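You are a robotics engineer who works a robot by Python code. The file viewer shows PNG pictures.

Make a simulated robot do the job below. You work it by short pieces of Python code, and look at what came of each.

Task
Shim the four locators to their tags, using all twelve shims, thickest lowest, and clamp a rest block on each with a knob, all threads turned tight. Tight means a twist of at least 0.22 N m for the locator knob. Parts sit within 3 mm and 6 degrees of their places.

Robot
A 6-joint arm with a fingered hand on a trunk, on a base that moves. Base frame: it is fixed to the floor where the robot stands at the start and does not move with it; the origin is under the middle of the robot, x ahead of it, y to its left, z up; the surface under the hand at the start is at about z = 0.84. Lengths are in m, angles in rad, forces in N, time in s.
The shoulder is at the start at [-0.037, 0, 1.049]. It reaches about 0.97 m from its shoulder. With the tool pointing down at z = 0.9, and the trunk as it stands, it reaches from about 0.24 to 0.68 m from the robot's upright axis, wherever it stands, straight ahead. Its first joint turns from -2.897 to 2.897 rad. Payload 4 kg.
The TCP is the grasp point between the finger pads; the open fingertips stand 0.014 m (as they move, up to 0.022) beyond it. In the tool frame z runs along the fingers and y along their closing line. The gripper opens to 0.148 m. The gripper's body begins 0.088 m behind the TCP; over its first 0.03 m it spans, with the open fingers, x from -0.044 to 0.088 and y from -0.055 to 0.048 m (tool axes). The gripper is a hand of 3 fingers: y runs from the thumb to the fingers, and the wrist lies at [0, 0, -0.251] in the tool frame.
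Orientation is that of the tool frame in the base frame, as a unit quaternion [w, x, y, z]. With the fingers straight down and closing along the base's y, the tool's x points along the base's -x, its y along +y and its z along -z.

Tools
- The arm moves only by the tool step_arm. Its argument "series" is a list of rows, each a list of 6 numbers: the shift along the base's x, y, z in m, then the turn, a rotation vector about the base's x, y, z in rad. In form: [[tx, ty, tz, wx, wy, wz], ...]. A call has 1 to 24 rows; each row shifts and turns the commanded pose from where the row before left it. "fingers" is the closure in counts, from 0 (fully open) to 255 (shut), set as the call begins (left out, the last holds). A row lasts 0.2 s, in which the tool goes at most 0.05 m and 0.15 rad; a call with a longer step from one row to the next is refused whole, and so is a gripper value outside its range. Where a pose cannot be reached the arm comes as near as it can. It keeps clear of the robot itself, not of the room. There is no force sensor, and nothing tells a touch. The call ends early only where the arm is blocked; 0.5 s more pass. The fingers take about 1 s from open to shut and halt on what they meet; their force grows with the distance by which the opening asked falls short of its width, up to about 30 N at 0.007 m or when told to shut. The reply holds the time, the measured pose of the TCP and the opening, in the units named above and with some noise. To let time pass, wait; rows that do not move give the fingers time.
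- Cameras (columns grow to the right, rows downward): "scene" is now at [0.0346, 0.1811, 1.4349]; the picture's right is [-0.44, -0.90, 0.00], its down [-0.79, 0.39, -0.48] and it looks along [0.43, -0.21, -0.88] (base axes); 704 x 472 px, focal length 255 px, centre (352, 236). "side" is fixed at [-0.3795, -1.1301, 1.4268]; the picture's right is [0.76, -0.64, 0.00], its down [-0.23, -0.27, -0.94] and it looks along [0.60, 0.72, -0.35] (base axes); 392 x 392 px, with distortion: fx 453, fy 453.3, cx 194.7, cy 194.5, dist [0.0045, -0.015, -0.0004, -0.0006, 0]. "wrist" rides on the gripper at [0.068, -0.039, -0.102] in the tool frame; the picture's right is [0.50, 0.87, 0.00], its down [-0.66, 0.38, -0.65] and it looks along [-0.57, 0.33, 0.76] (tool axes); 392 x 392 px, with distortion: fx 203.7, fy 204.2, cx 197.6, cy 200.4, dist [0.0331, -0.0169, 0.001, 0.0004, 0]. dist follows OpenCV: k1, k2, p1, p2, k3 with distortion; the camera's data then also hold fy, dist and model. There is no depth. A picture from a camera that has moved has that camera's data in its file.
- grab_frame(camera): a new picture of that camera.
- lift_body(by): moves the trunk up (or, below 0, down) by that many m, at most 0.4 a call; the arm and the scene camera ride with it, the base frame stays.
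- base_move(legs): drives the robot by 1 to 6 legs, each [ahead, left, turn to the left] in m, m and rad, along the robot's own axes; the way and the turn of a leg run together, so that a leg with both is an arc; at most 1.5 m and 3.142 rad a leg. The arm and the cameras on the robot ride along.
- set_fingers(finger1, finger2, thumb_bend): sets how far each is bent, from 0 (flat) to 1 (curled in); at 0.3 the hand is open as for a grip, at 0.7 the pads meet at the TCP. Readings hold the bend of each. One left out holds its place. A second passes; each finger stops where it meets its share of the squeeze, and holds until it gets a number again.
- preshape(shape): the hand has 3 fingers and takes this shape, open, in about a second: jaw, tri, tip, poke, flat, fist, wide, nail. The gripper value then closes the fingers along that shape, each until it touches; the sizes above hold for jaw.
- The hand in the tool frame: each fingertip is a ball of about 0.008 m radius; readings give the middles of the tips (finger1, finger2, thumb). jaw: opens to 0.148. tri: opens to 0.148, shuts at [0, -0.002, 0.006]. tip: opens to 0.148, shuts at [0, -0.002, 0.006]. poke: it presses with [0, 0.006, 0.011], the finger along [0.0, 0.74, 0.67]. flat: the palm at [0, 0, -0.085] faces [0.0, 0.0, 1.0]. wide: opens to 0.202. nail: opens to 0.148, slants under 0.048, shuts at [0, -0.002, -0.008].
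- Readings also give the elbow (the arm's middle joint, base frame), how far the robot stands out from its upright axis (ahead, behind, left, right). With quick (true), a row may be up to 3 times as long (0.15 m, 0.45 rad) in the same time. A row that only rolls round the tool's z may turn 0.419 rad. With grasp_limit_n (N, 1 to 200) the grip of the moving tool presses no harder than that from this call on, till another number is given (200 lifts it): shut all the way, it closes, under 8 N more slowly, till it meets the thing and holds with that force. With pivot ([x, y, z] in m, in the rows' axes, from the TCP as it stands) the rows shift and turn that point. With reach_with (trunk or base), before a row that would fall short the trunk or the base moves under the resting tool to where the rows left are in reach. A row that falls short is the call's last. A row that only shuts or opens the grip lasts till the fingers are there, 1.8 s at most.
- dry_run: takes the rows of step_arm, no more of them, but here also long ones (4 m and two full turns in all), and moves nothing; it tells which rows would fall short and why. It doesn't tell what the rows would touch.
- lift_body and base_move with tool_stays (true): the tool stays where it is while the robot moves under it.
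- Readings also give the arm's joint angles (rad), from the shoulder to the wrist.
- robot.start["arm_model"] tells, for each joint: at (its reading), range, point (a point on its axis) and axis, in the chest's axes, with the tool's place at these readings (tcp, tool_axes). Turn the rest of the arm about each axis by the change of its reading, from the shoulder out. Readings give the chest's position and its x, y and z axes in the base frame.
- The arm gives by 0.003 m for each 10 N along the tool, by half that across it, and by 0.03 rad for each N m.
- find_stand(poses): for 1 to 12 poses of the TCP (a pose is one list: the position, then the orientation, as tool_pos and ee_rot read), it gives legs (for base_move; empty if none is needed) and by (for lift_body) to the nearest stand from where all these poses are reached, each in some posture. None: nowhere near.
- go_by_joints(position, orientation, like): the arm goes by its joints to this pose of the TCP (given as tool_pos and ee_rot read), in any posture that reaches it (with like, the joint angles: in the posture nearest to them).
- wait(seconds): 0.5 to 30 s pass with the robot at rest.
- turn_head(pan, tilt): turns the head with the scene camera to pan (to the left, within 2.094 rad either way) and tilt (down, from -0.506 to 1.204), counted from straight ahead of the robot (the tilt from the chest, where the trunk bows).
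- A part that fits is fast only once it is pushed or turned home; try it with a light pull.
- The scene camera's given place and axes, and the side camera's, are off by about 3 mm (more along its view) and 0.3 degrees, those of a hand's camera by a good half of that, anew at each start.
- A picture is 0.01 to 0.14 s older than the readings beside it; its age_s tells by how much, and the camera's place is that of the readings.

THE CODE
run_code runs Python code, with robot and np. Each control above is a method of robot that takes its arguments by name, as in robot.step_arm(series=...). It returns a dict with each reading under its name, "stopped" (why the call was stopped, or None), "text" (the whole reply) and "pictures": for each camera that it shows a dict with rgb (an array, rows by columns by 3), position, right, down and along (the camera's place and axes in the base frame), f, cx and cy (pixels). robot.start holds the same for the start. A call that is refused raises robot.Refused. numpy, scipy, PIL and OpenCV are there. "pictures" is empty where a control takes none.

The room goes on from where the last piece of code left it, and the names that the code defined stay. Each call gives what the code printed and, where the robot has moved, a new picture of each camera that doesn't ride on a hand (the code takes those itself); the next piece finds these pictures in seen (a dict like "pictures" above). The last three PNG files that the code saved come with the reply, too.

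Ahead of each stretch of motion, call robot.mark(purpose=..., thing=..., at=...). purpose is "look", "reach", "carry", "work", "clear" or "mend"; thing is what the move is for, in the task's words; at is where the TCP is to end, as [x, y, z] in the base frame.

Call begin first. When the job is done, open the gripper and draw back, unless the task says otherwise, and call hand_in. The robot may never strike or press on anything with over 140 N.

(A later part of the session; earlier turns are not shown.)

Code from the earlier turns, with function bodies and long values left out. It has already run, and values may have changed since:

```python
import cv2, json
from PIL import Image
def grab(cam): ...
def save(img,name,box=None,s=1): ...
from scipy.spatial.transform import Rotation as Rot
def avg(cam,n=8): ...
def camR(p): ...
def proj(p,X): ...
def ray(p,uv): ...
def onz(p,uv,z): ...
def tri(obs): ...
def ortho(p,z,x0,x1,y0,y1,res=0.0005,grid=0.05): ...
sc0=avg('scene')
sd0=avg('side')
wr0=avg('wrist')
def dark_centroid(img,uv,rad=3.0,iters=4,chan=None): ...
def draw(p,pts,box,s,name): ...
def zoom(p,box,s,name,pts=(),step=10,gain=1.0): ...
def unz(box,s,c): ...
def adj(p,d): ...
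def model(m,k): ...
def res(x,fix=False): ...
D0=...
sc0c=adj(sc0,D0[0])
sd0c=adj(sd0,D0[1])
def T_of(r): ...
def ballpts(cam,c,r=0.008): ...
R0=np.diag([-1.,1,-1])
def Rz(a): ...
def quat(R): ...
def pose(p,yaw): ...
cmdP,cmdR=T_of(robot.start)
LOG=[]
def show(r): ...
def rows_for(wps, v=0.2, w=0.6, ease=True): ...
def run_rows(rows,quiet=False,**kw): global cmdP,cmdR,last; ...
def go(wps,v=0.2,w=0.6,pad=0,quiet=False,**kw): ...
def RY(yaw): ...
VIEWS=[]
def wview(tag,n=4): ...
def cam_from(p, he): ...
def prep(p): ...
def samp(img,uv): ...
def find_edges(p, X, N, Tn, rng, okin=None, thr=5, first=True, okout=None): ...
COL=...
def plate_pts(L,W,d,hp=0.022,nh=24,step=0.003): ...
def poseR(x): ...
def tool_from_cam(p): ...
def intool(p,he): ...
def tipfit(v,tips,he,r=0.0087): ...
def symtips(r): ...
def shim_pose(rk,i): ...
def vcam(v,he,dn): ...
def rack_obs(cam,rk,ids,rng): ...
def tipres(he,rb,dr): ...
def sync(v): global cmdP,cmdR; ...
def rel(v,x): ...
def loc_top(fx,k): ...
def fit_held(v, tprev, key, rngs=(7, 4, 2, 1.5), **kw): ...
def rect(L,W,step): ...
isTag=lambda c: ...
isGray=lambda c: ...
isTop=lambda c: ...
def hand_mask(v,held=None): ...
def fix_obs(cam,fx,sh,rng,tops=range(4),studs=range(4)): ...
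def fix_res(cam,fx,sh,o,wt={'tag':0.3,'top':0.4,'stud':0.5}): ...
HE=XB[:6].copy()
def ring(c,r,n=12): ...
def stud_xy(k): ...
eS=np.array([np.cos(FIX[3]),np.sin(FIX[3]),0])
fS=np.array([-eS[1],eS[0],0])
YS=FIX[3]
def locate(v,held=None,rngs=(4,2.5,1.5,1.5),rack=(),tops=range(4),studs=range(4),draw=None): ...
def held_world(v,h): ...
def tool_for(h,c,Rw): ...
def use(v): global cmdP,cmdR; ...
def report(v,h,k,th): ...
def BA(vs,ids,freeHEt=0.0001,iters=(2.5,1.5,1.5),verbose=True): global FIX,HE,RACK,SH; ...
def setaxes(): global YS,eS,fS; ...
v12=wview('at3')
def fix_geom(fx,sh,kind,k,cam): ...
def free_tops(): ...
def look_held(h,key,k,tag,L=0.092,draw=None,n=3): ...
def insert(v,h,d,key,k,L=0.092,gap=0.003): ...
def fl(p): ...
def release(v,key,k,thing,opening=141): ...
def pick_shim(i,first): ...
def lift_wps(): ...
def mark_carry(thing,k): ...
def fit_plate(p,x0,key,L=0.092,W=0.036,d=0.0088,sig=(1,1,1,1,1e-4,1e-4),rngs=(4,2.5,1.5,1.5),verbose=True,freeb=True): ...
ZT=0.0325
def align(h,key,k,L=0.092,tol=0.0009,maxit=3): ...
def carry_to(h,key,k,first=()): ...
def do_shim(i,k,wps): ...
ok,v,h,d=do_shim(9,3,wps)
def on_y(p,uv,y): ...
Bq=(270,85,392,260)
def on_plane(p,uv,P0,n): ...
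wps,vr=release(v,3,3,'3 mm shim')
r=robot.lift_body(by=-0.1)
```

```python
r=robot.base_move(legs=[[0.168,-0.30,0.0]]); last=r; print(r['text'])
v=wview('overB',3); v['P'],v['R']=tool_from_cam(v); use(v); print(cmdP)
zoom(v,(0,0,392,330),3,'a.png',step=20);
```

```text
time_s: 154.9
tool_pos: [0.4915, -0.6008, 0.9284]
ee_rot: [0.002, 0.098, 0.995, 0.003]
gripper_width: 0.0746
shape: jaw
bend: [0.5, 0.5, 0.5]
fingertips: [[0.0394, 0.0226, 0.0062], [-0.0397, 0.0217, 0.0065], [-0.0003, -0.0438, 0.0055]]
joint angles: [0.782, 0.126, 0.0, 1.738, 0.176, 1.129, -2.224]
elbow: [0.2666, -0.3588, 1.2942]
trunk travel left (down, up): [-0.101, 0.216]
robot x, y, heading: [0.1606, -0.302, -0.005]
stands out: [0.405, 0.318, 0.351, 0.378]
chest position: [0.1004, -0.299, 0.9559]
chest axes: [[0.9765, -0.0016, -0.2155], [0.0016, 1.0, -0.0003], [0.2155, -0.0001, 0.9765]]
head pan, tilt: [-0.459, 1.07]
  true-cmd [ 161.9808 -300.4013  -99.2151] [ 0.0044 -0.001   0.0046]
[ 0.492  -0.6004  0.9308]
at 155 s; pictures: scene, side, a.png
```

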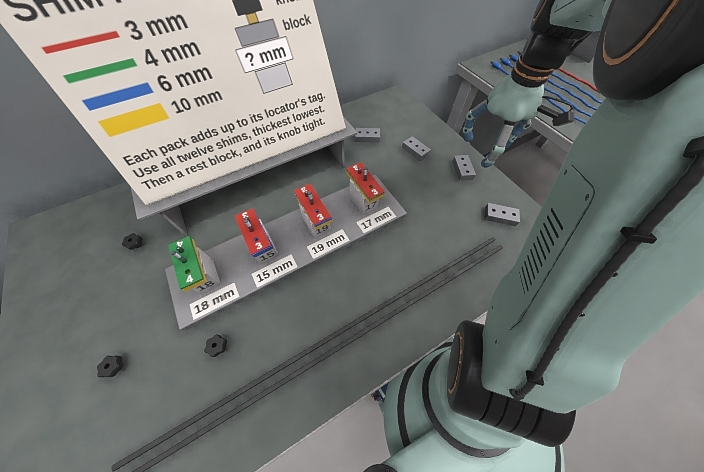

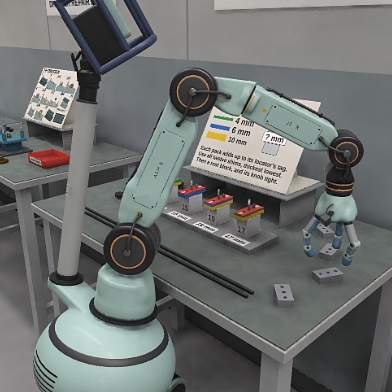

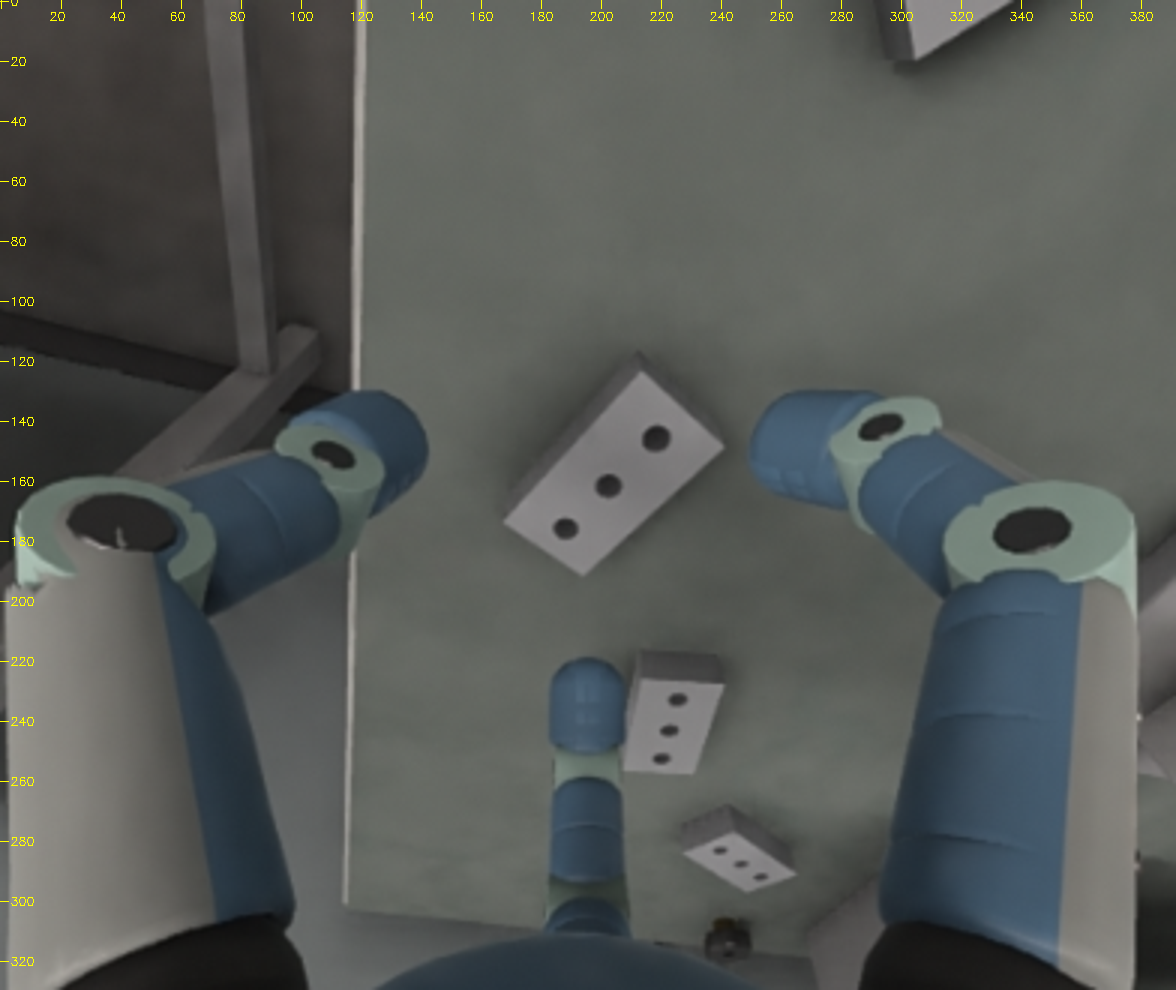

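```python
BL=[np.array([0.358,-0.572,0.8543,0.84,0,0]),np.array([0.511,-0.586,0.8543,-0.39,0,0]),np.array([0.625,-0.515,0.8543,0.245,0,0]),np.array([0.730,-0.422,0.8543,1.07,0,0])]
COL['B']=lambda c:min(c)>85 and max(c)-min(c)<22 and c[2]>=c[1]-1
cam=cam_from(v,HE); hand_mask(v); cam['mask']=v['mask']
allp=[]
for j in (1,2,3):
    for L in ((0.066,0.068,0.070) if j==1 else (0.068,)):
        x,pp=fit_plate(cam,BL[j],'B',L=L,rngs=(6,4,2,1.5,1.5),sig=(1,1,1 if j==1 else 0.0005,1,1e-4,1e-4))
        if L==0.068: allp+=list(pp); xb=x
    BL[j]=xb
zoom(v,(150,100,290,330),5,'a.png',allp,gain=1.3);
```

```text
fit B [ 0.5136 -0.5857  0.855 ] yaw -0.3871 tilt [0. 0.] bias [0.0146 1.0465 0.1242] n 136 mad 0.04
fit B [ 0.5135 -0.5858  0.8552] yaw -0.3871 tilt [0. 0.] bias [0.0094 0.0052 0.1281] n 136 mad 0.05
fit B [ 0.5136 -0.5857  0.855 ] yaw -0.3872 tilt [0. 0.] bias [ 0.0218 -0.9416  0.1234] n 138 mad 0.05
fit B [ 0.6256 -0.5151  0.8549] yaw 0.2401 tilt [ 0. -0.] bias [ 0.0062 -0.0013  0.32  ] n 120 mad 0.08
fit B [ 0.7288 -0.4238  0.8554] yaw 1.0664 tilt [-0.  0.] bias [0.01   0.0027 0.3587] n 132 mad 0.06
at 155 s; pictures: a.png
```

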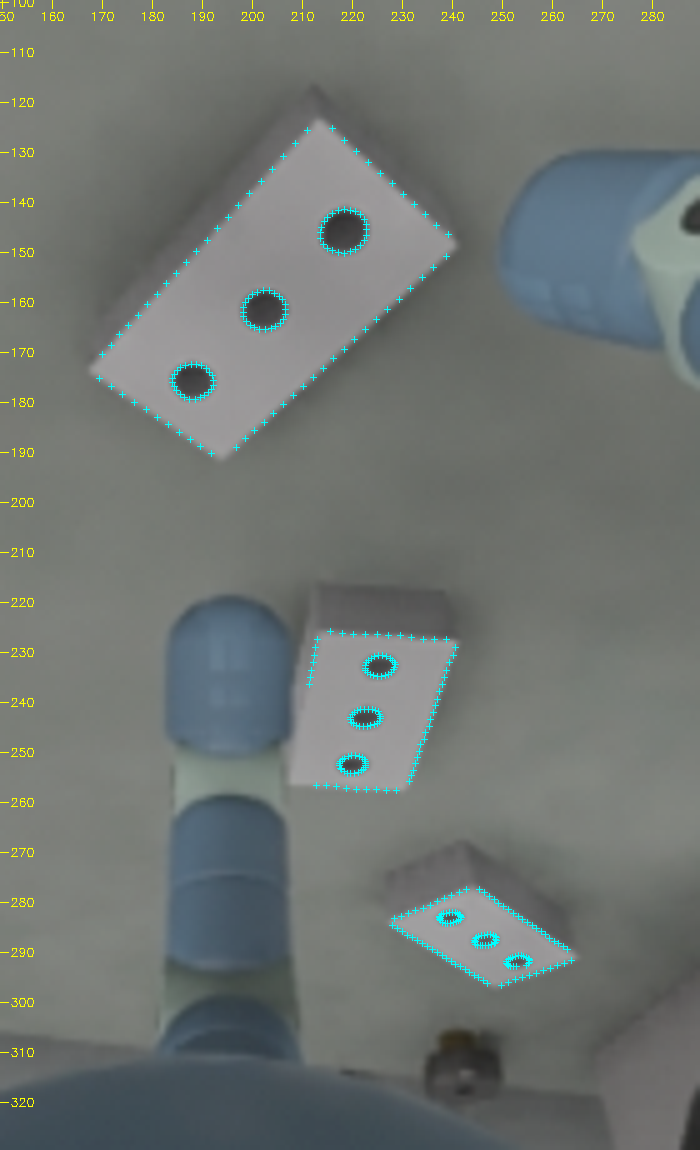

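```python
def axes(a): return np.array([np.cos(a),np.sin(a),0]),np.array([-np.sin(a),np.cos(a),0])
def look_block(j,tag,rngs=(6,4,2,1.5)):
    v=wview(tag,2); hand_mask(v); v['P'],v['R']=tool_from_cam(v); cam=cam_from(v,HE); cam['mask']=v['mask']; v['cam']=cam
    x,pp=fit_plate(cam,BL[j],'B',L=0.068,rngs=rngs); return v,x
def pick_block(j,wps,flip=False):
    x=BL[j]; yaw=x[3]-(np.pi if flip else 0); e,f=axes(yaw); g=x[:3]+f*0.0088
    go(wps+[(np.r_[g[:2],0.898],RY(yaw),0.16),(np.r_[g[:2],0.884],RY(yaw),0.06)],pad=1,quiet=True)
    v,x=look_block(j,'hovB%d'%j); use(v); assert np.linalg.norm(x[:3]-BL[j][:3])<0.006
    yaw=x[3]-(np.pi if flip else 0); e,f=axes(yaw); g=x[:3]+f*0.0088; g[2]=x[2]+0.002
    go([(g+[0,0,0.010],RY(yaw),0.06),(g,RY(yaw),0.035)],pad=1,quiet=True)
    v,x=look_block(j,'atB%d'%j); t=rel(v,x)[0]; print('  in tool',t*1000); use(v)
    if abs(t[0])>0.0022 or abs(t[1]+0.0088)>0.0025 or t[2]>0.0055:
        g=x[:3]+f*0.0088; g[2]=x[2]+0.0025; go([(cmdP+(g-cmdP)*0.75,cmdR,0.03)],pad=1,quiet=True)
        v,x=look_block(j,'atB%d'%j); t=rel(v,x)[0]; print('  in tool',t*1000); use(v)
    run_rows([[0.]*6],fingers=176,grasp_limit_n=10)
    v=wview('gripB%d'%j,2); h,pp=fit_held(v,np.r_[R0@t,0,0,0],'B',L=0.068)
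    return h,v
def carry_block(h,k,via=()):
    P,R=tool_for(h,stud_xy(k)+[0,0,ZT+0.006+0.016],Rz(YS))
    p0=cmdP.copy(); Ra=cmdR.copy()
    rv=Rot.from_matrix(R@Ra.T).as_rotvec()
    pts=[p0+[0,0,0.008],p0+[0,0,0.04]]+[np.array(q) for q in via]
    a3=stud_xy(3)-eS*0.055-fS*0.085; a3[2]=P[2]+0.012
    pts+=[a3]
    b=P-eS*0.05-fS*0.03+[0,0,0.010]
    if k<3: pts+=[b]
    pts+=[P-eS*0.012-fS*0.008+[0,0,0.004],P]
    s=np.cumsum([0]+[np.linalg.norm(q-r) for q,r in zip(pts[1:],pts[:-1])]); i3=2+len(via)
    iend=i3+1 if k<3 else i3
    fr=np.clip((s-s[1])/(s[iend]-s[1]),0,1)
    sp=[0.04,0.12]+[0.22]*(len(pts)-4)+[0.15,0.06]
    go([(q,Rot.from_rotvec(rv*u).as_matrix()@Ra,w) for q,u,w in zip(pts,fr,sp)],pad=1,w=0.72)
robot.mark(purpose='reach',thing='rest block',at=fl(BL[1][:3]+[0,0,0.002]))
h,vg=pick_block(1,[])
mark_carry('rest block',0); carry_block(h,0)
v,h,d,e=align(h,'B',0,L=0.068)
zoom(vg,(60,40,330,300),3,'a.png');zoom(v,(0,0,392,330),3,'b.png',np.concatenate([o[3] for o in v['F']]),step=20);
```

```text
fit B [ 0.5142 -0.5863  0.8548] yaw -0.3884 tilt [0. 0.] bias [0.0059 0.0022 0.0519] n 135 mad 0.06
  true-cmd [ 0.6767 -0.8295  0.6007] [0.0033 0.0005 0.0049]
fit B [ 0.5132 -0.5856  0.8541] yaw -0.3875 tilt [-0.  0.] bias [0.003  0.0062 0.0521] n 133 mad 0.06
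  in tool [-1.8099 -8.5677  1.9708]
  true-cmd [-2.7455  1.2556 -0.7662] [-0.0018 -0.0009 -0.0026]
t 158.2 p [ 0.5145 -0.5775  0.8561] rv [-0.002  -0.006  -0.3905] w 0.0471 stop None | err [-0.3234 -0.5523  0.0484] 
   tips [[0.0203, 0.0154, 0.0037], [-0.0208, 0.0155, 0.0037], [0.001, -0.0323, 0.0057]] q [0.679, 0.204, 0.0, 1.838, 0.169, 0.932, -1.95]
fit B [ 0.0017 -0.0075 -0.0018] yaw 0.0014 tilt [-0.0006  0.0065] bias [-0.0058  0.024   0.0556] n 133 mad 0.07
t 162.6 p [0.4987 0.0649 0.9882] rv [ 0.004 -0.004  0.068] w 0.0466 stop None | err [ 1.1573 -1.1251  0.6322] 
   tips [[0.0271, 0.0158, 0.0063], [-0.0262, 0.0148, 0.0061], [-0.0003, -0.0305, 0.0063]] q [-0.892, 0.23, 0.0, 1.431, -0.175, 1.34, -0.721]
fit B [ 0.0922  0.0317 -0.023 ] yaw 0.0403 tilt [-0.006  0.004] bias [0. 0. 0.] n 3 mad 0.00
locate dn [ 0.5577 -0.0322  0.4158 -0.0252 -0.058   0.3061] [('tag', 0, 59), ('tag', 1, 11)] mad 0.17
  hole vs stud mm: e 92.12 f 39.52; bottom over pack-top 19.2; rot [-0.0053  0.0017  0.0413]
  true-cmd [1.6502 0.4244 1.7037] [-0.0001  0.0047  0.0025]
fit B [-0.0061 -0.0315  0.0643] yaw 1.2238 tilt [0.3211 0.3514] bias [-0.0001  0.     -0.0033] n 14 mad 0.35
locate dn [-0.9357  0.2762 -1.0175  0.0284  0.0135  0.7307] [('tag', 0, 72), ('tag', 1, 71), ('tag', 2, 14)] mad 0.20
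  hole vs stud mm: e -81.77 f -50.90; bottom over pack-top 121.7; rot [0.0362 0.4976 1.1581]
  true-cmd [ 0.2463  0.192  -1.6581] [-0.0021 -0.0047 -0.0014]
fit B [-0.0063 -0.0316  0.064 ] yaw 1.2238 tilt [0.3211 0.3514] bias [ 0. -0.  0.] n 1 mad 0.00
locate dn [-1.8936  4.0647 -0.1243  7.3474  0.0092  2.311 ] [('tag', 0, 25), ('tag', 1, 78), ('tag', 2, 12)] mad 0.22
  hole vs stud mm: e -38.39 f -2.88; bottom over pack-top 50.6; rot [0.0418 0.0094 0.0163]
  true-cmd [-16.3513  12.4989  15.5906] [0.0418 0.0094 0.0163]
STOPPED time_s: 172.2
tool_pos: [0.5286, 0.0389, 0.9496]
ee_rot: [0.208, 0.525, 0.825, -0.023]
gripper_width: 0.0469
shape: jaw
bend: [0.67, 0.58, 0.57]
fingertips: [[0.0261, -0.0079, -0.004], [-0.0262, 0.0148, 0.0061], [-0.0003, -0.0305, 0.0063]]
joint angles: [-0.997, 0.288, 0.0, 1.557, -0.628, 1.288, 0.764]
elbow: [0.28, -0.1808, 1.2731]
joints allow a turn about the tool's z of: [2.094, -3.665]
trunk travel left (down, up): [-0.101, 0.216]
robot x, y, heading: [0.1627, -0.3013, 0.0]
stands out: [0.41, 0.319, 0.463, 0.26]
chest position: [0.0982, -0.3019, 0.9556]
chest axes: [[0.9772, -0.0024, -0.2121], [0.0028, 1.0, 0.0016], [0.2121, -0.0022, 0.9772]]
head pan, tilt: [-0.459, 1.07]
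stopped in row 6: the arm was blocked; the commanded pose is now the measured one
fit B [-0.0066 -0.0305  0.0642] yaw 1.2239 tilt [0.3211 0.3514] bias [-0.  0. -0.] n 2 mad 0.00
locate dn [-1.5405  3.6474  0.1121  3.7856  0.0104  0.0679] [('tag', 0, 7), ('tag', 1, 74), ('tag', 2, 11)] mad 0.26
  hole vs stud mm: e -23.29 f -4.52; bottom over pack-top 53.5; rot [0.0295 0.0513 0.0206]
Traceback (most recent call last):
  File "code53", line 37, in <module>
    v,h,d,e=align(h,'B',0,L=0.068)
            ~~~~~^^^^^^^^^^^^^^^^^
  File "code38", line 13, in align
    assert np.hypot(d@eS,d@fS)<0.0012
           ^^^^^^^^^^^^^^^^^^^^^^^^^^
AssertionError
at 172 s; pictures: scene, side
```

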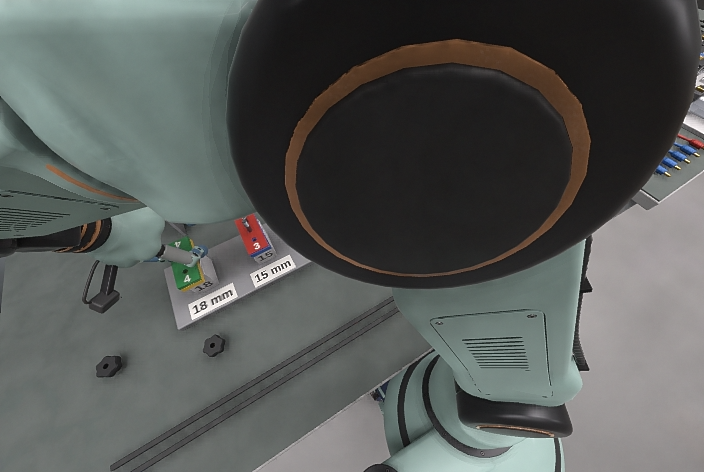

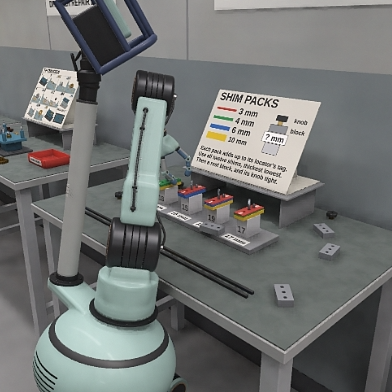

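```python
print([w['tag'] for w in VIEWS[-7:]])
ims=[zoom(w,(0,0,392,330),1.7,None,step=40) for w in VIEWS[-5:]]
vn=wview('after',3)
ims.append(zoom(vn,(0,0,392,330),1.7,None,step=40))
Image.fromarray(np.vstack([np.hstack(ims[0:2]),np.hstack(ims[2:4])])).save('a.png')
zoom(vn,(0,0,392,392),3,'b.png',step=20)
sd2=avg('side',4); zoom(sd2,(130,130,350,310),6,'c.png');
```

```text
['hovB1', 'atB1', 'gripB1', 'hov0', 'hov0', 'hov0', 'hov0']
at 172 s; pictures: a.png, b.png, c.png
```

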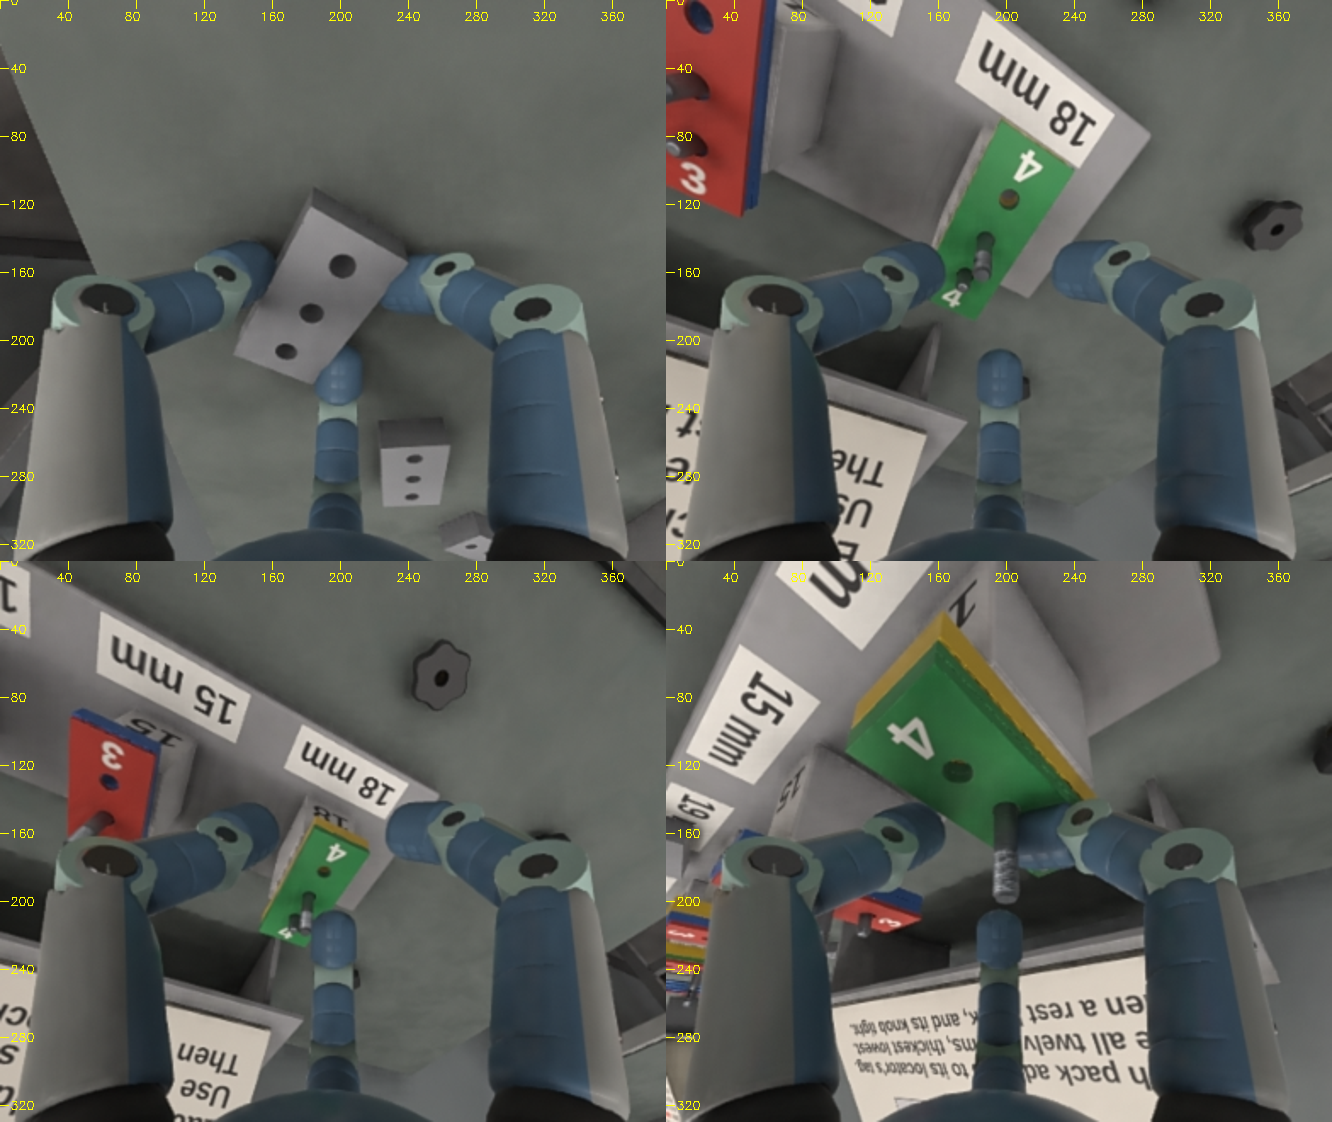

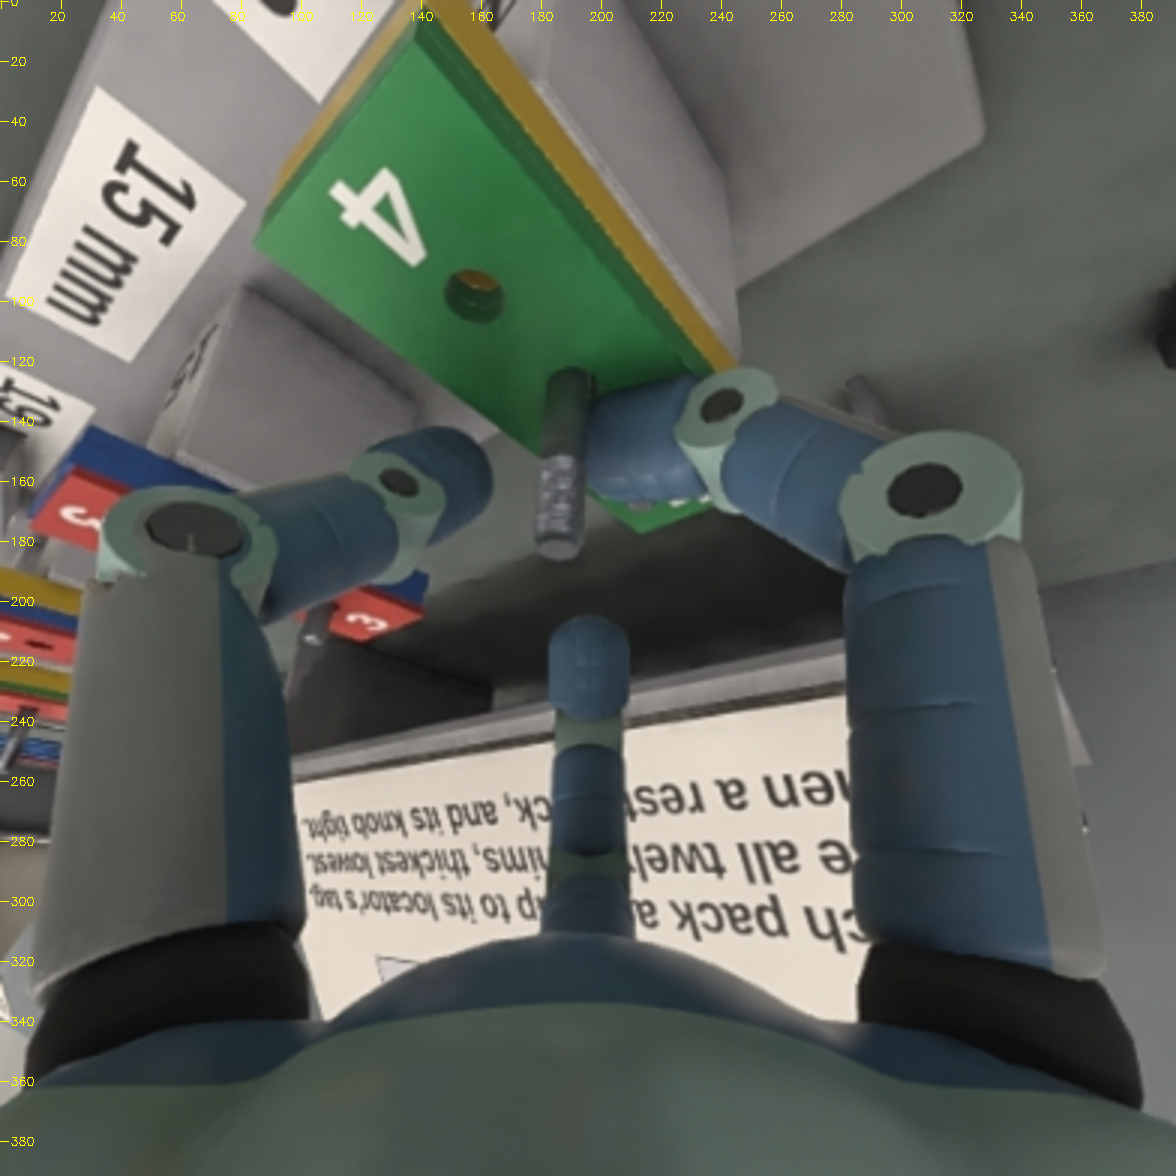

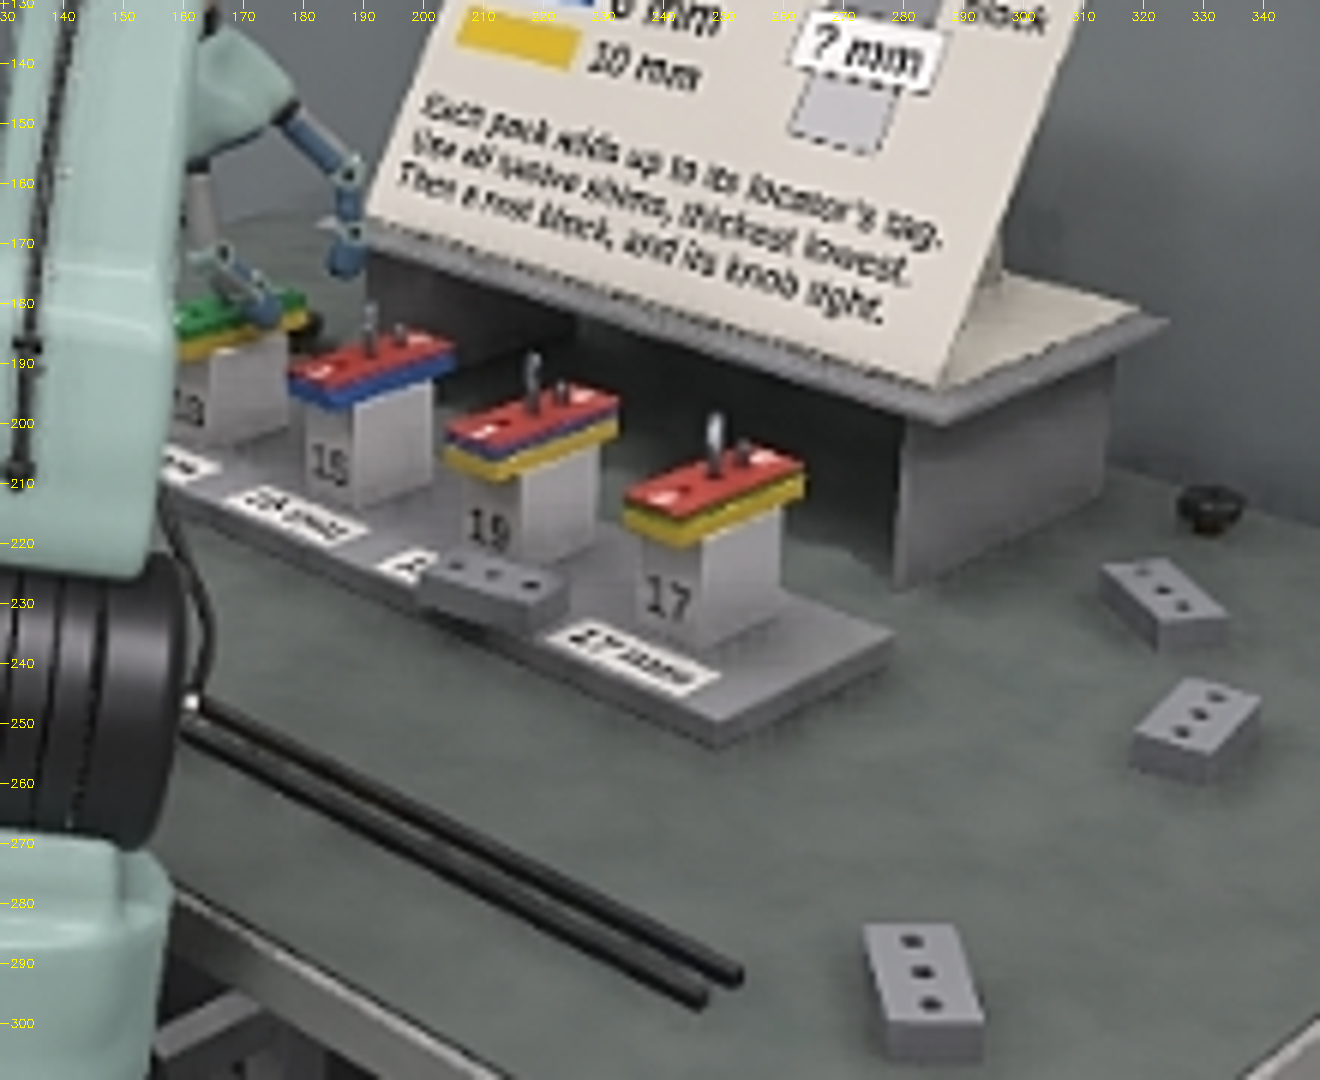

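```python
P,R=tool_from_cam(vn); print(P,Rot.from_matrix(R@R0.T).as_rotvec(),'tool z',R[:,2])
tips=np.array(last['fingertips']); free=np.array([[0.0268,0.0155,0.006],[-0.0262,0.0148,0.0061],[0,-0.0305,0.0063]])
def ef(X): 
    d=X-stud_xy(0); return np.array([d@eS,d@fS,d[2]])*1000
for a,b in zip(tips,free): print('actual',ef(P+R@(a+[0,0,0.0027])),'free',ef(P+R@(b+[0,0,0.0027])))
print('TCP',ef(P))
for l in LOG[-5:]: print(l['time_s'],l['tool_pos'],l['ee_rot'],l['fingertips'][0],l['stopped'])
print([ (w['cmd'][0]) for w in VIEWS[-5:]])
sdc=adj(sd2,D0[1])
print('dropped block',onz(sdc,[unz((130,130),6,q) for q in [(455,566),(492,575),(531,585)]],0.8708))
```

```text
[0.5288 0.0401 0.9501] [-0.049  -0.4402 -1.1155] tool z [ 0.3177 -0.2555 -0.9131]
actual [12.1641 -0.3248  9.113 ] free [36.1058  6.597   3.9231]
actual [ 51.6339 -40.3111  23.1067] free [ 51.6339 -40.3111  23.1067]
actual [  2.8506 -35.1481   5.3171] free [  2.7593 -34.8843   5.2072]
TCP [ 27.6407 -20.5748  18.897 ]
158.2 [0.5145, -0.5775, 0.8561] [0.003, 0.194, 0.981, -0.001] [0.0203, 0.0154, 0.0037] None
162.6 [0.4987, 0.0649, 0.9882] [0.002, -0.034, 0.999, 0.002] [0.0271, 0.0158, 0.0063] None
165.8 [0.4338, 0.0372, 1.0024] [0.004, -0.013, 1.0, 0.0] [0.0271, 0.0158, 0.0063] None
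170.5 [0.517, 0.0403, 0.9486] [0.222, 0.53, 0.819, -0.009] [0.0187, 0.0011, -0.002] None
172.2 [0.5286, 0.0389, 0.9496] [0.208, 0.525, 0.825, -0.023] [0.0261, -0.0079, -0.004] stopped in row 6: the arm was blocked; the commanded pose is now the measured one
[array([0.4975, 0.066 , 0.9876]), array([0.4335, 0.0373, 1.0045]), array([0.5305, 0.033 , 0.9338]), array([0.5417, 0.0473, 0.9341]), array([0.5417, 0.0473, 0.9341])]
dropped block [[ 0.4498 -0.1987  0.8708]
 [ 0.4566 -0.2189  0.8708]
 [ 0.4632 -0.2402  0.8708]]
at 172 s; pictures: none, as the robot has not moved
```

```python
cmdP,cmdR=P.copy(),R.copy()
tg=cmdP-eS*0.021-fS*0.005+[0,0,0.055]
robot.mark(purpose='mend',thing='hand off the 18 mm locator',at=fl(tg))
go([(cmdP-eS*0.021-fS*0.005+[0,0,0.006],cmdR,0.04),(cmdP-eS*0.021-fS*0.005+[0,0,0.02],cmdR,0.04),(tg,cmdR,0.09)],pad=1)
vn=wview('retreat',3); zoom(vn,(0,0,392,392),3,'b.png',step=20); print(last['text'])
```

```text
t 174.1 p [0.5153 0.0379 0.996 ] rv [-0.049  -0.4688 -1.1315] w 0.0464 stop None | err [ 7.1542  4.2596 -9.147 ] 
   tips [[0.0271, 0.0157, 0.0067], [-0.0262, 0.0148, 0.0061], [-0.0003, -0.0305, 0.0063]] q [-1.047, 0.229, 0.0, 1.522, -0.639, 1.398, 0.773]
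time_s: 174.1
tool_pos: [0.5153, 0.0379, 0.996]
ee_rot: [0.22, 0.531, 0.818, -0.023]
gripper_width: 0.0464
shape: jaw
bend: [0.58, 0.58, 0.57]
fingertips: [[0.0271, 0.0157, 0.0067], [-0.0262, 0.0148, 0.0061], [-0.0003, -0.0305, 0.0063]]
joint angles: [-1.047, 0.229, 0.0, 1.522, -0.639, 1.398, 0.773]
elbow: [0.2664, -0.1929, 1.2877]
joints allow a turn about the tool's z of: [2.094, -3.665]
trunk travel left (down, up): [-0.101, 0.216]
robot x, y, heading: [0.1624, -0.3009, 0.002]
stands out: [0.397, 0.317, 0.464, 0.26]
chest position: [0.1024, -0.3006, 0.9563]
chest axes: [[0.9765, -0.0015, -0.2157], [0.0016, 1.0, -0.0001], [0.2157, -0.0003, 0.9765]]
head pan, tilt: [-0.459, 1.07]
at 174 s; pictures: scene, side, b.png
```

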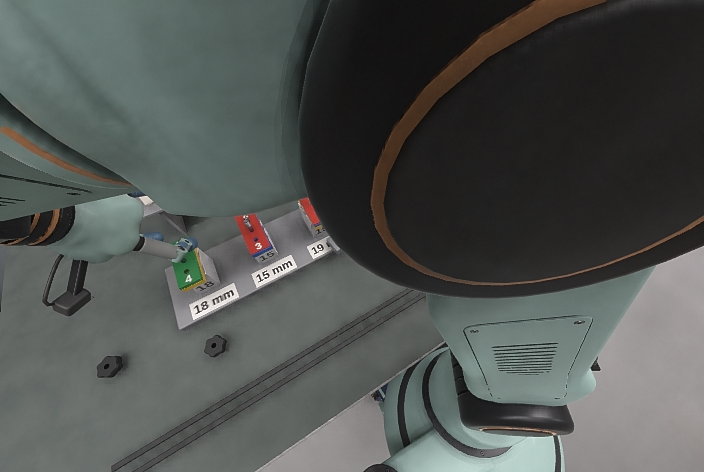

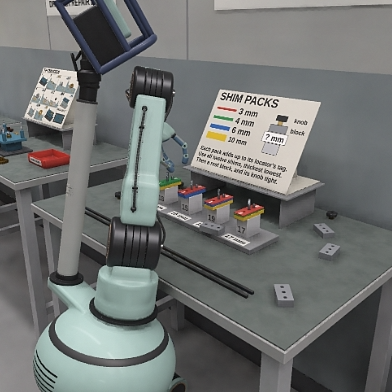

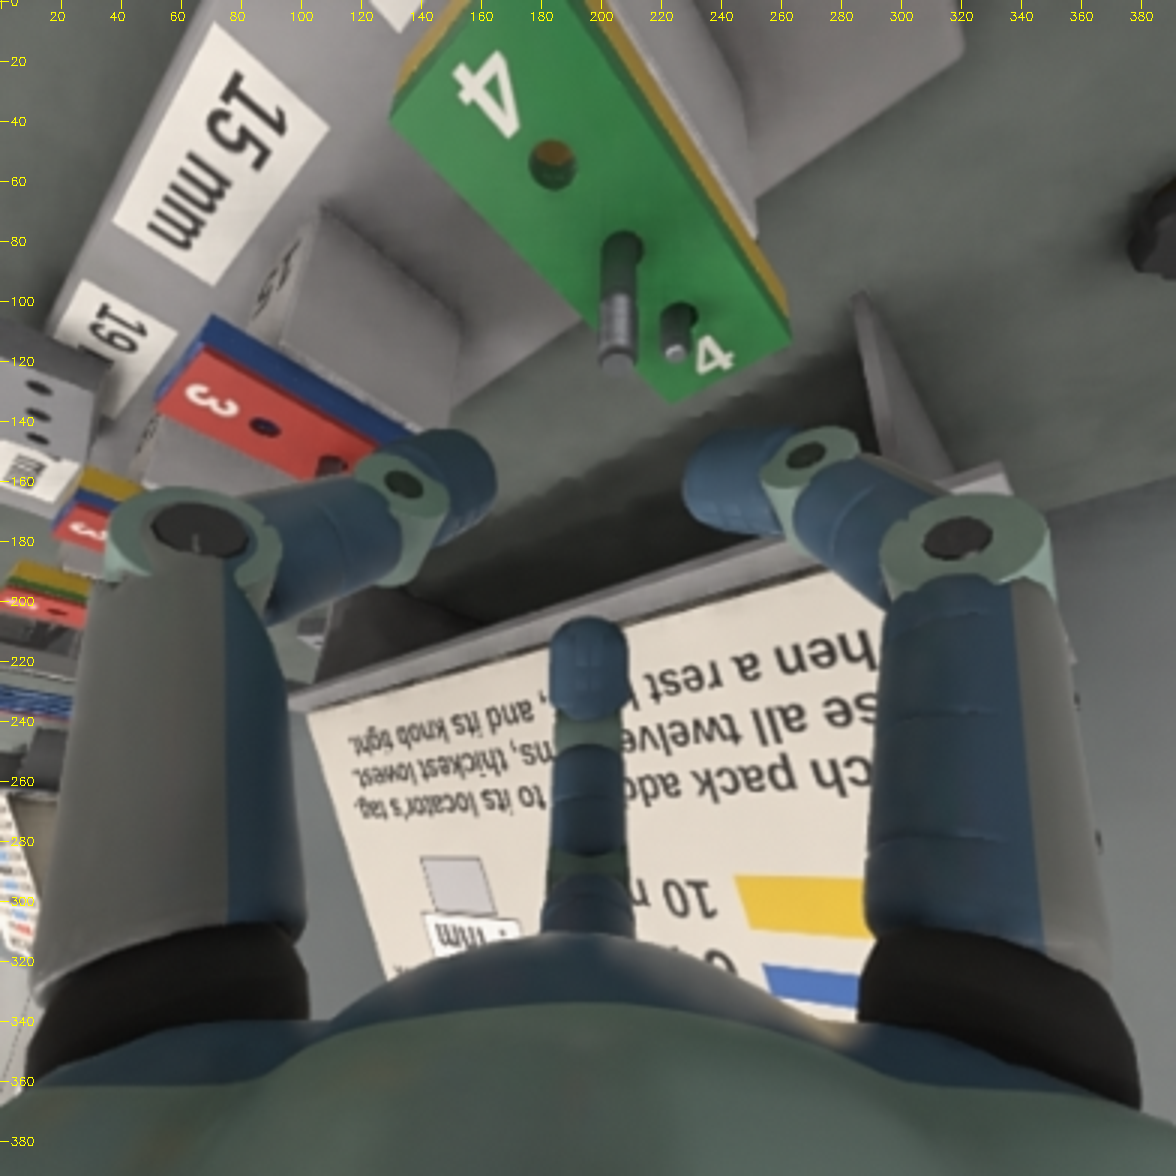

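```python
def fplane(v,uv,ang,side,half=0.0095):
    q=intool(v,HE); u=np.array([np.cos(ang),np.sin(ang),0]); n=np.array([-u[1],u[0],0])*side
    X=on_plane(q,[uv],n*half,n); return round(float(X@u),4),round(float(X[2]),4)
for v,nm,k1,k2,d1,d2 in ((wr0,'82',(33,173.5),(358,175.5),(45,122),(343.5,123.5)),(v12,'41',(45,174),(336,176.5),(117,154),(285.5,145)),(vn,'31',(66,176),(319,179),(134.5,161.5),(268.5,151.5))):
    print(nm,'knuckle',fplane(v,k1,-np.pi/2,1),fplane(v,k2,np.pi/6,-1),'distal',fplane(v,d1,-np.pi/2,1,0.0085),fplane(v,d2,np.pi/6,-1,0.0085))
print('knuckle rim',fplane(vn,(37,180),-np.pi/2,1),fplane(vn,(93,182),-np.pi/2,1))
locate(vn,None,tops=[],studs=[]); use(vn)
print(onz(vn['cam'],[(13,128.5),(13,137.8),(13,146.3)],0.8708))
BD=np.array([0.4566,-0.219,0.8708,-1.258,0,0])
```

```text
82 knuckle (0.0641, -0.0448) (0.0651, -0.0463) distal (0.076, -0.0143) (0.0761, -0.0151)
41 knuckle (0.0616, -0.0432) (0.0602, -0.0433) distal (0.0465, -0.0136) (0.0538, -0.0114)
31 knuckle (0.0565, -0.0405) (0.0557, -0.0415) distal (0.0382, -0.0132) (0.0461, -0.0103)
knuckle rim (0.062, -0.0469) (0.0483, -0.0383)
locate dn [-0.9076  4.1231 -0.0282  2.1195  0.0204  1.9441] [('tag', 1, 78), ('tag', 2, 40), ('tag', 3, 8)] mad 0.19
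  true-cmd [ 6.1434  8.0612 -8.4012] [-0.0081 -0.0227 -0.0151]
[[ 0.4495 -0.2002  0.8708]
 [ 0.4552 -0.2222  0.8708]
 [ 0.4611 -0.2448  0.8708]]
at 174 s; pictures: none, as the robot has not moved
```

```python
sd3=avg('side',6)
def shift(a,b,box):
    A=cv2.cvtColor(a['rgb'],cv2.COLOR_RGB2GRAY).astype(np.float32); B=cv2.cvtColor(b['rgb'],cv2.COLOR_RGB2GRAY).astype(np.float32)
    m=np.zeros(A.shape,np.uint8); m[box[1]:box[3],box[0]:box[2]]=1
    W=np.array([[1,0,box[0]],[0,1,box[1]]],np.float32)
    cc,W=cv2.findTransformECC(A[box[1]:box[3],box[0]:box[2]].copy(),B,W,cv2.MOTION_TRANSLATION,(3,100,1e-6),None,1)
    return round(cc,3),W[:,2]-box[:2]
for nm,box in (('plate right end',(226,226,282,256)),('tag15',(166,205,195,224)),('sign',(215,110,300,185)),('block1',(268,278,300,310)),('table corner',(265,330,305,370)),('rail end',(225,280,258,300))):
    print(nm,shift(sd0,sd3,box))
a=zoom(sd0,(160,180,290,260),8,None); b=zoom(sd3,(160,180,290,260),8,None); Image.fromarray(np.vstack([a,b])).save('a.png')
for w in VIEWS[-6:]:
    locate(w,None,tops=[],studs=[])
```

```text
plate right end (0.982, array([0.0428, 0.045 ]))
tag15 (0.977, array([0.0058, 0.0617]))
sign (0.996, array([ 0.0067, -0.0071]))
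block1 (0.997, array([-0.007 , -0.0209]))
table corner (0.992, array([-0.0056,  0.03  ]))
Traceback (most recent call last):
  File "code58", line 10, in <module>
    print(nm,shift(sd0,sd3,box))
             ~~~~~^^^^^^^^^^^^^
  File "code58", line 7, in shift
    cc,W=cv2.findTransformECC(A[box[1]:box[3],box[0]:box[2]].copy(),B,W,cv2.MOTION_TRANSLATION,(3,100,1e-6),None,1)
         ~~~~~~~~~~~~~~~~~~~~^^^^^^^^^^^^^^^^^^^^^^^^^^^^^^^^^^^^^^^^^^^^^^^^^^^^^^^^^^^^^^^^^^^^^^^^^^^^^^^^^^^^^^
cv2.error: OpenCV(4.12.0) /io/opencv/modules/video/src/ecc.cpp:589: error: (-7:Iterations do not converge) The algorithm stopped before its convergence. The correlation is going to be minimized. Images may be uncorrelated or non-overlapped in function 'findTransformECC'
at 174 s; pictures: none, as the robot has not moved
```

```python
class Bad(Exception): pass
def look_held(h,key,k,tag,L=0.092,draw=None,n=3):
    th=0.016 if key=='B' else key*0.001
    v=wview(tag,n); h2,pp=fit_held(v,h,key,L=L)
    if len(pp)<60 or np.linalg.norm(h2[:3]-h[:3])>0.004 or np.abs(h2[3:]-h[3:]).max()>0.12:
        zoom(v,(0,0,392,330),3,'bad.png',pp,step=20); raise Bad('held part not where expected')
    h=h2
    locate(v,(h,L,th),tops=[],studs=[],draw=draw)
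    if sum(int(o[2].sum()) for o in v['F'])<35 or np.abs(v['dn'][:3]).max()>0.007: raise Bad('fixture not found')
    d,e=report(v,h,k,th); v['h']=h
    return v,h,d,e
def align(h,key,k,L=0.092,tol=0.0009,maxit=3):
    th=0.016 if key=='B' else key*0.001
    v,h,d,e=look_held(h,key,k,'hov%d'%k,L)
    for it in range(maxit):
        lat=np.hypot(d@eS,d@fS)
        if lat>0.009 or np.abs(e).max()>0.12: raise Bad('offset too large')
        if lat<tol and abs(e[2])<0.02 and d[2]<ZT+0.007 and np.hypot(*e[:2])<0.03: break
        use(v)
        Rw=Rz(YS) if np.hypot(*e[:2])>0.02 else Rot.from_rotvec([e[0],e[1],0]).as_matrix()@Rz(YS)
        keep=min(0.28,0.0007/max(lat,1e-6))
        P,R=tool_for(h,stud_xy(k)+[d[0]*keep,d[1]*keep,ZT+0.002]+Rw[:,2]*th,Rw)
        go([(P,R,0.03)],pad=1,quiet=True)
        if last['stopped']: raise Bad('stopped')
        v,h,d,e=look_held(h,key,k,'hov%d'%k,L)
    if np.hypot(d@eS,d@fS)>0.0012: raise Bad('not aligned')
    return v,h,d,e
BD=np.array([0.456,-0.2205,0.8712,-1.28,0,0])
a,_=axes(BD[3]); yawD=BD[3]-np.pi/2
g=BD[:3]-a*0.012
robot.mark(purpose='mend',thing='dropped rest block',at=fl(g+[0,0,0.002]))
R1=Rot.from_rotvec(Rot.from_matrix(RY(yawD)@cmdR.T).as_rotvec()*0.3).as_matrix()@cmdR
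rows=rows_for([(np.array([0.455,0.0,1.02]),R1,0.15),(np.array([0.44,-0.15,1.0]),RY(yawD+0.2),0.2),(np.r_[g[:2],0.99],RY(yawD),0.15)],w=0.7)
t=robot.dry_run(series=rows)['text']; print(t); assert 'every row' in t
run_rows(rows+[[0.]*6],fingers=141)
v=wview('overD',3); locate(v,None,tops=[],studs=[]); cam=v['cam']; cam['mask']=v['mask']
x,pp=fit_plate(cam,BD,'B',L=0.068,rngs=(6,4,2,1.5),sig=(1,1,1,1,0.05,0.05))
zoom(v,(0,0,392,330),3,'a.png',pp,step=20);
```

```text
every row is in reach
fingertips at the last pose, as now bent (base frame): [[0.485, -0.221, 0.984], [0.434, -0.235, 0.984], [0.446, -0.183, 0.984]]
t 177.4 p [ 0.4561 -0.2123  0.9886] rv [-0.      0.0029 -2.8504] w 0.0667 stop None | err [ 3.5406 -3.2962 -1.4   ] 
   tips [[0.0356, 0.0205, 0.0058], [-0.0341, 0.0202, 0.0061], [-0.0001, -0.0415, 0.0064]] q [-0.333, -0.307, 0.0, 2.033, -0.073, 1.213, 1.632]
locate dn [ 3.0895  3.5232  0.0079 -0.0188 -0.0112 -0.1549] [('tag', 1, 26), ('tag', 2, 32), ('tag', 3, 23)] mad 0.19
fit B [ 0.4547 -0.2202  0.8724] yaw -1.3298 tilt [-0.0094  0.0072] bias [ 0.0027 -0.0015  0.2257] n 105 mad 0.05
at 177 s; pictures: scene, side, a.png
```

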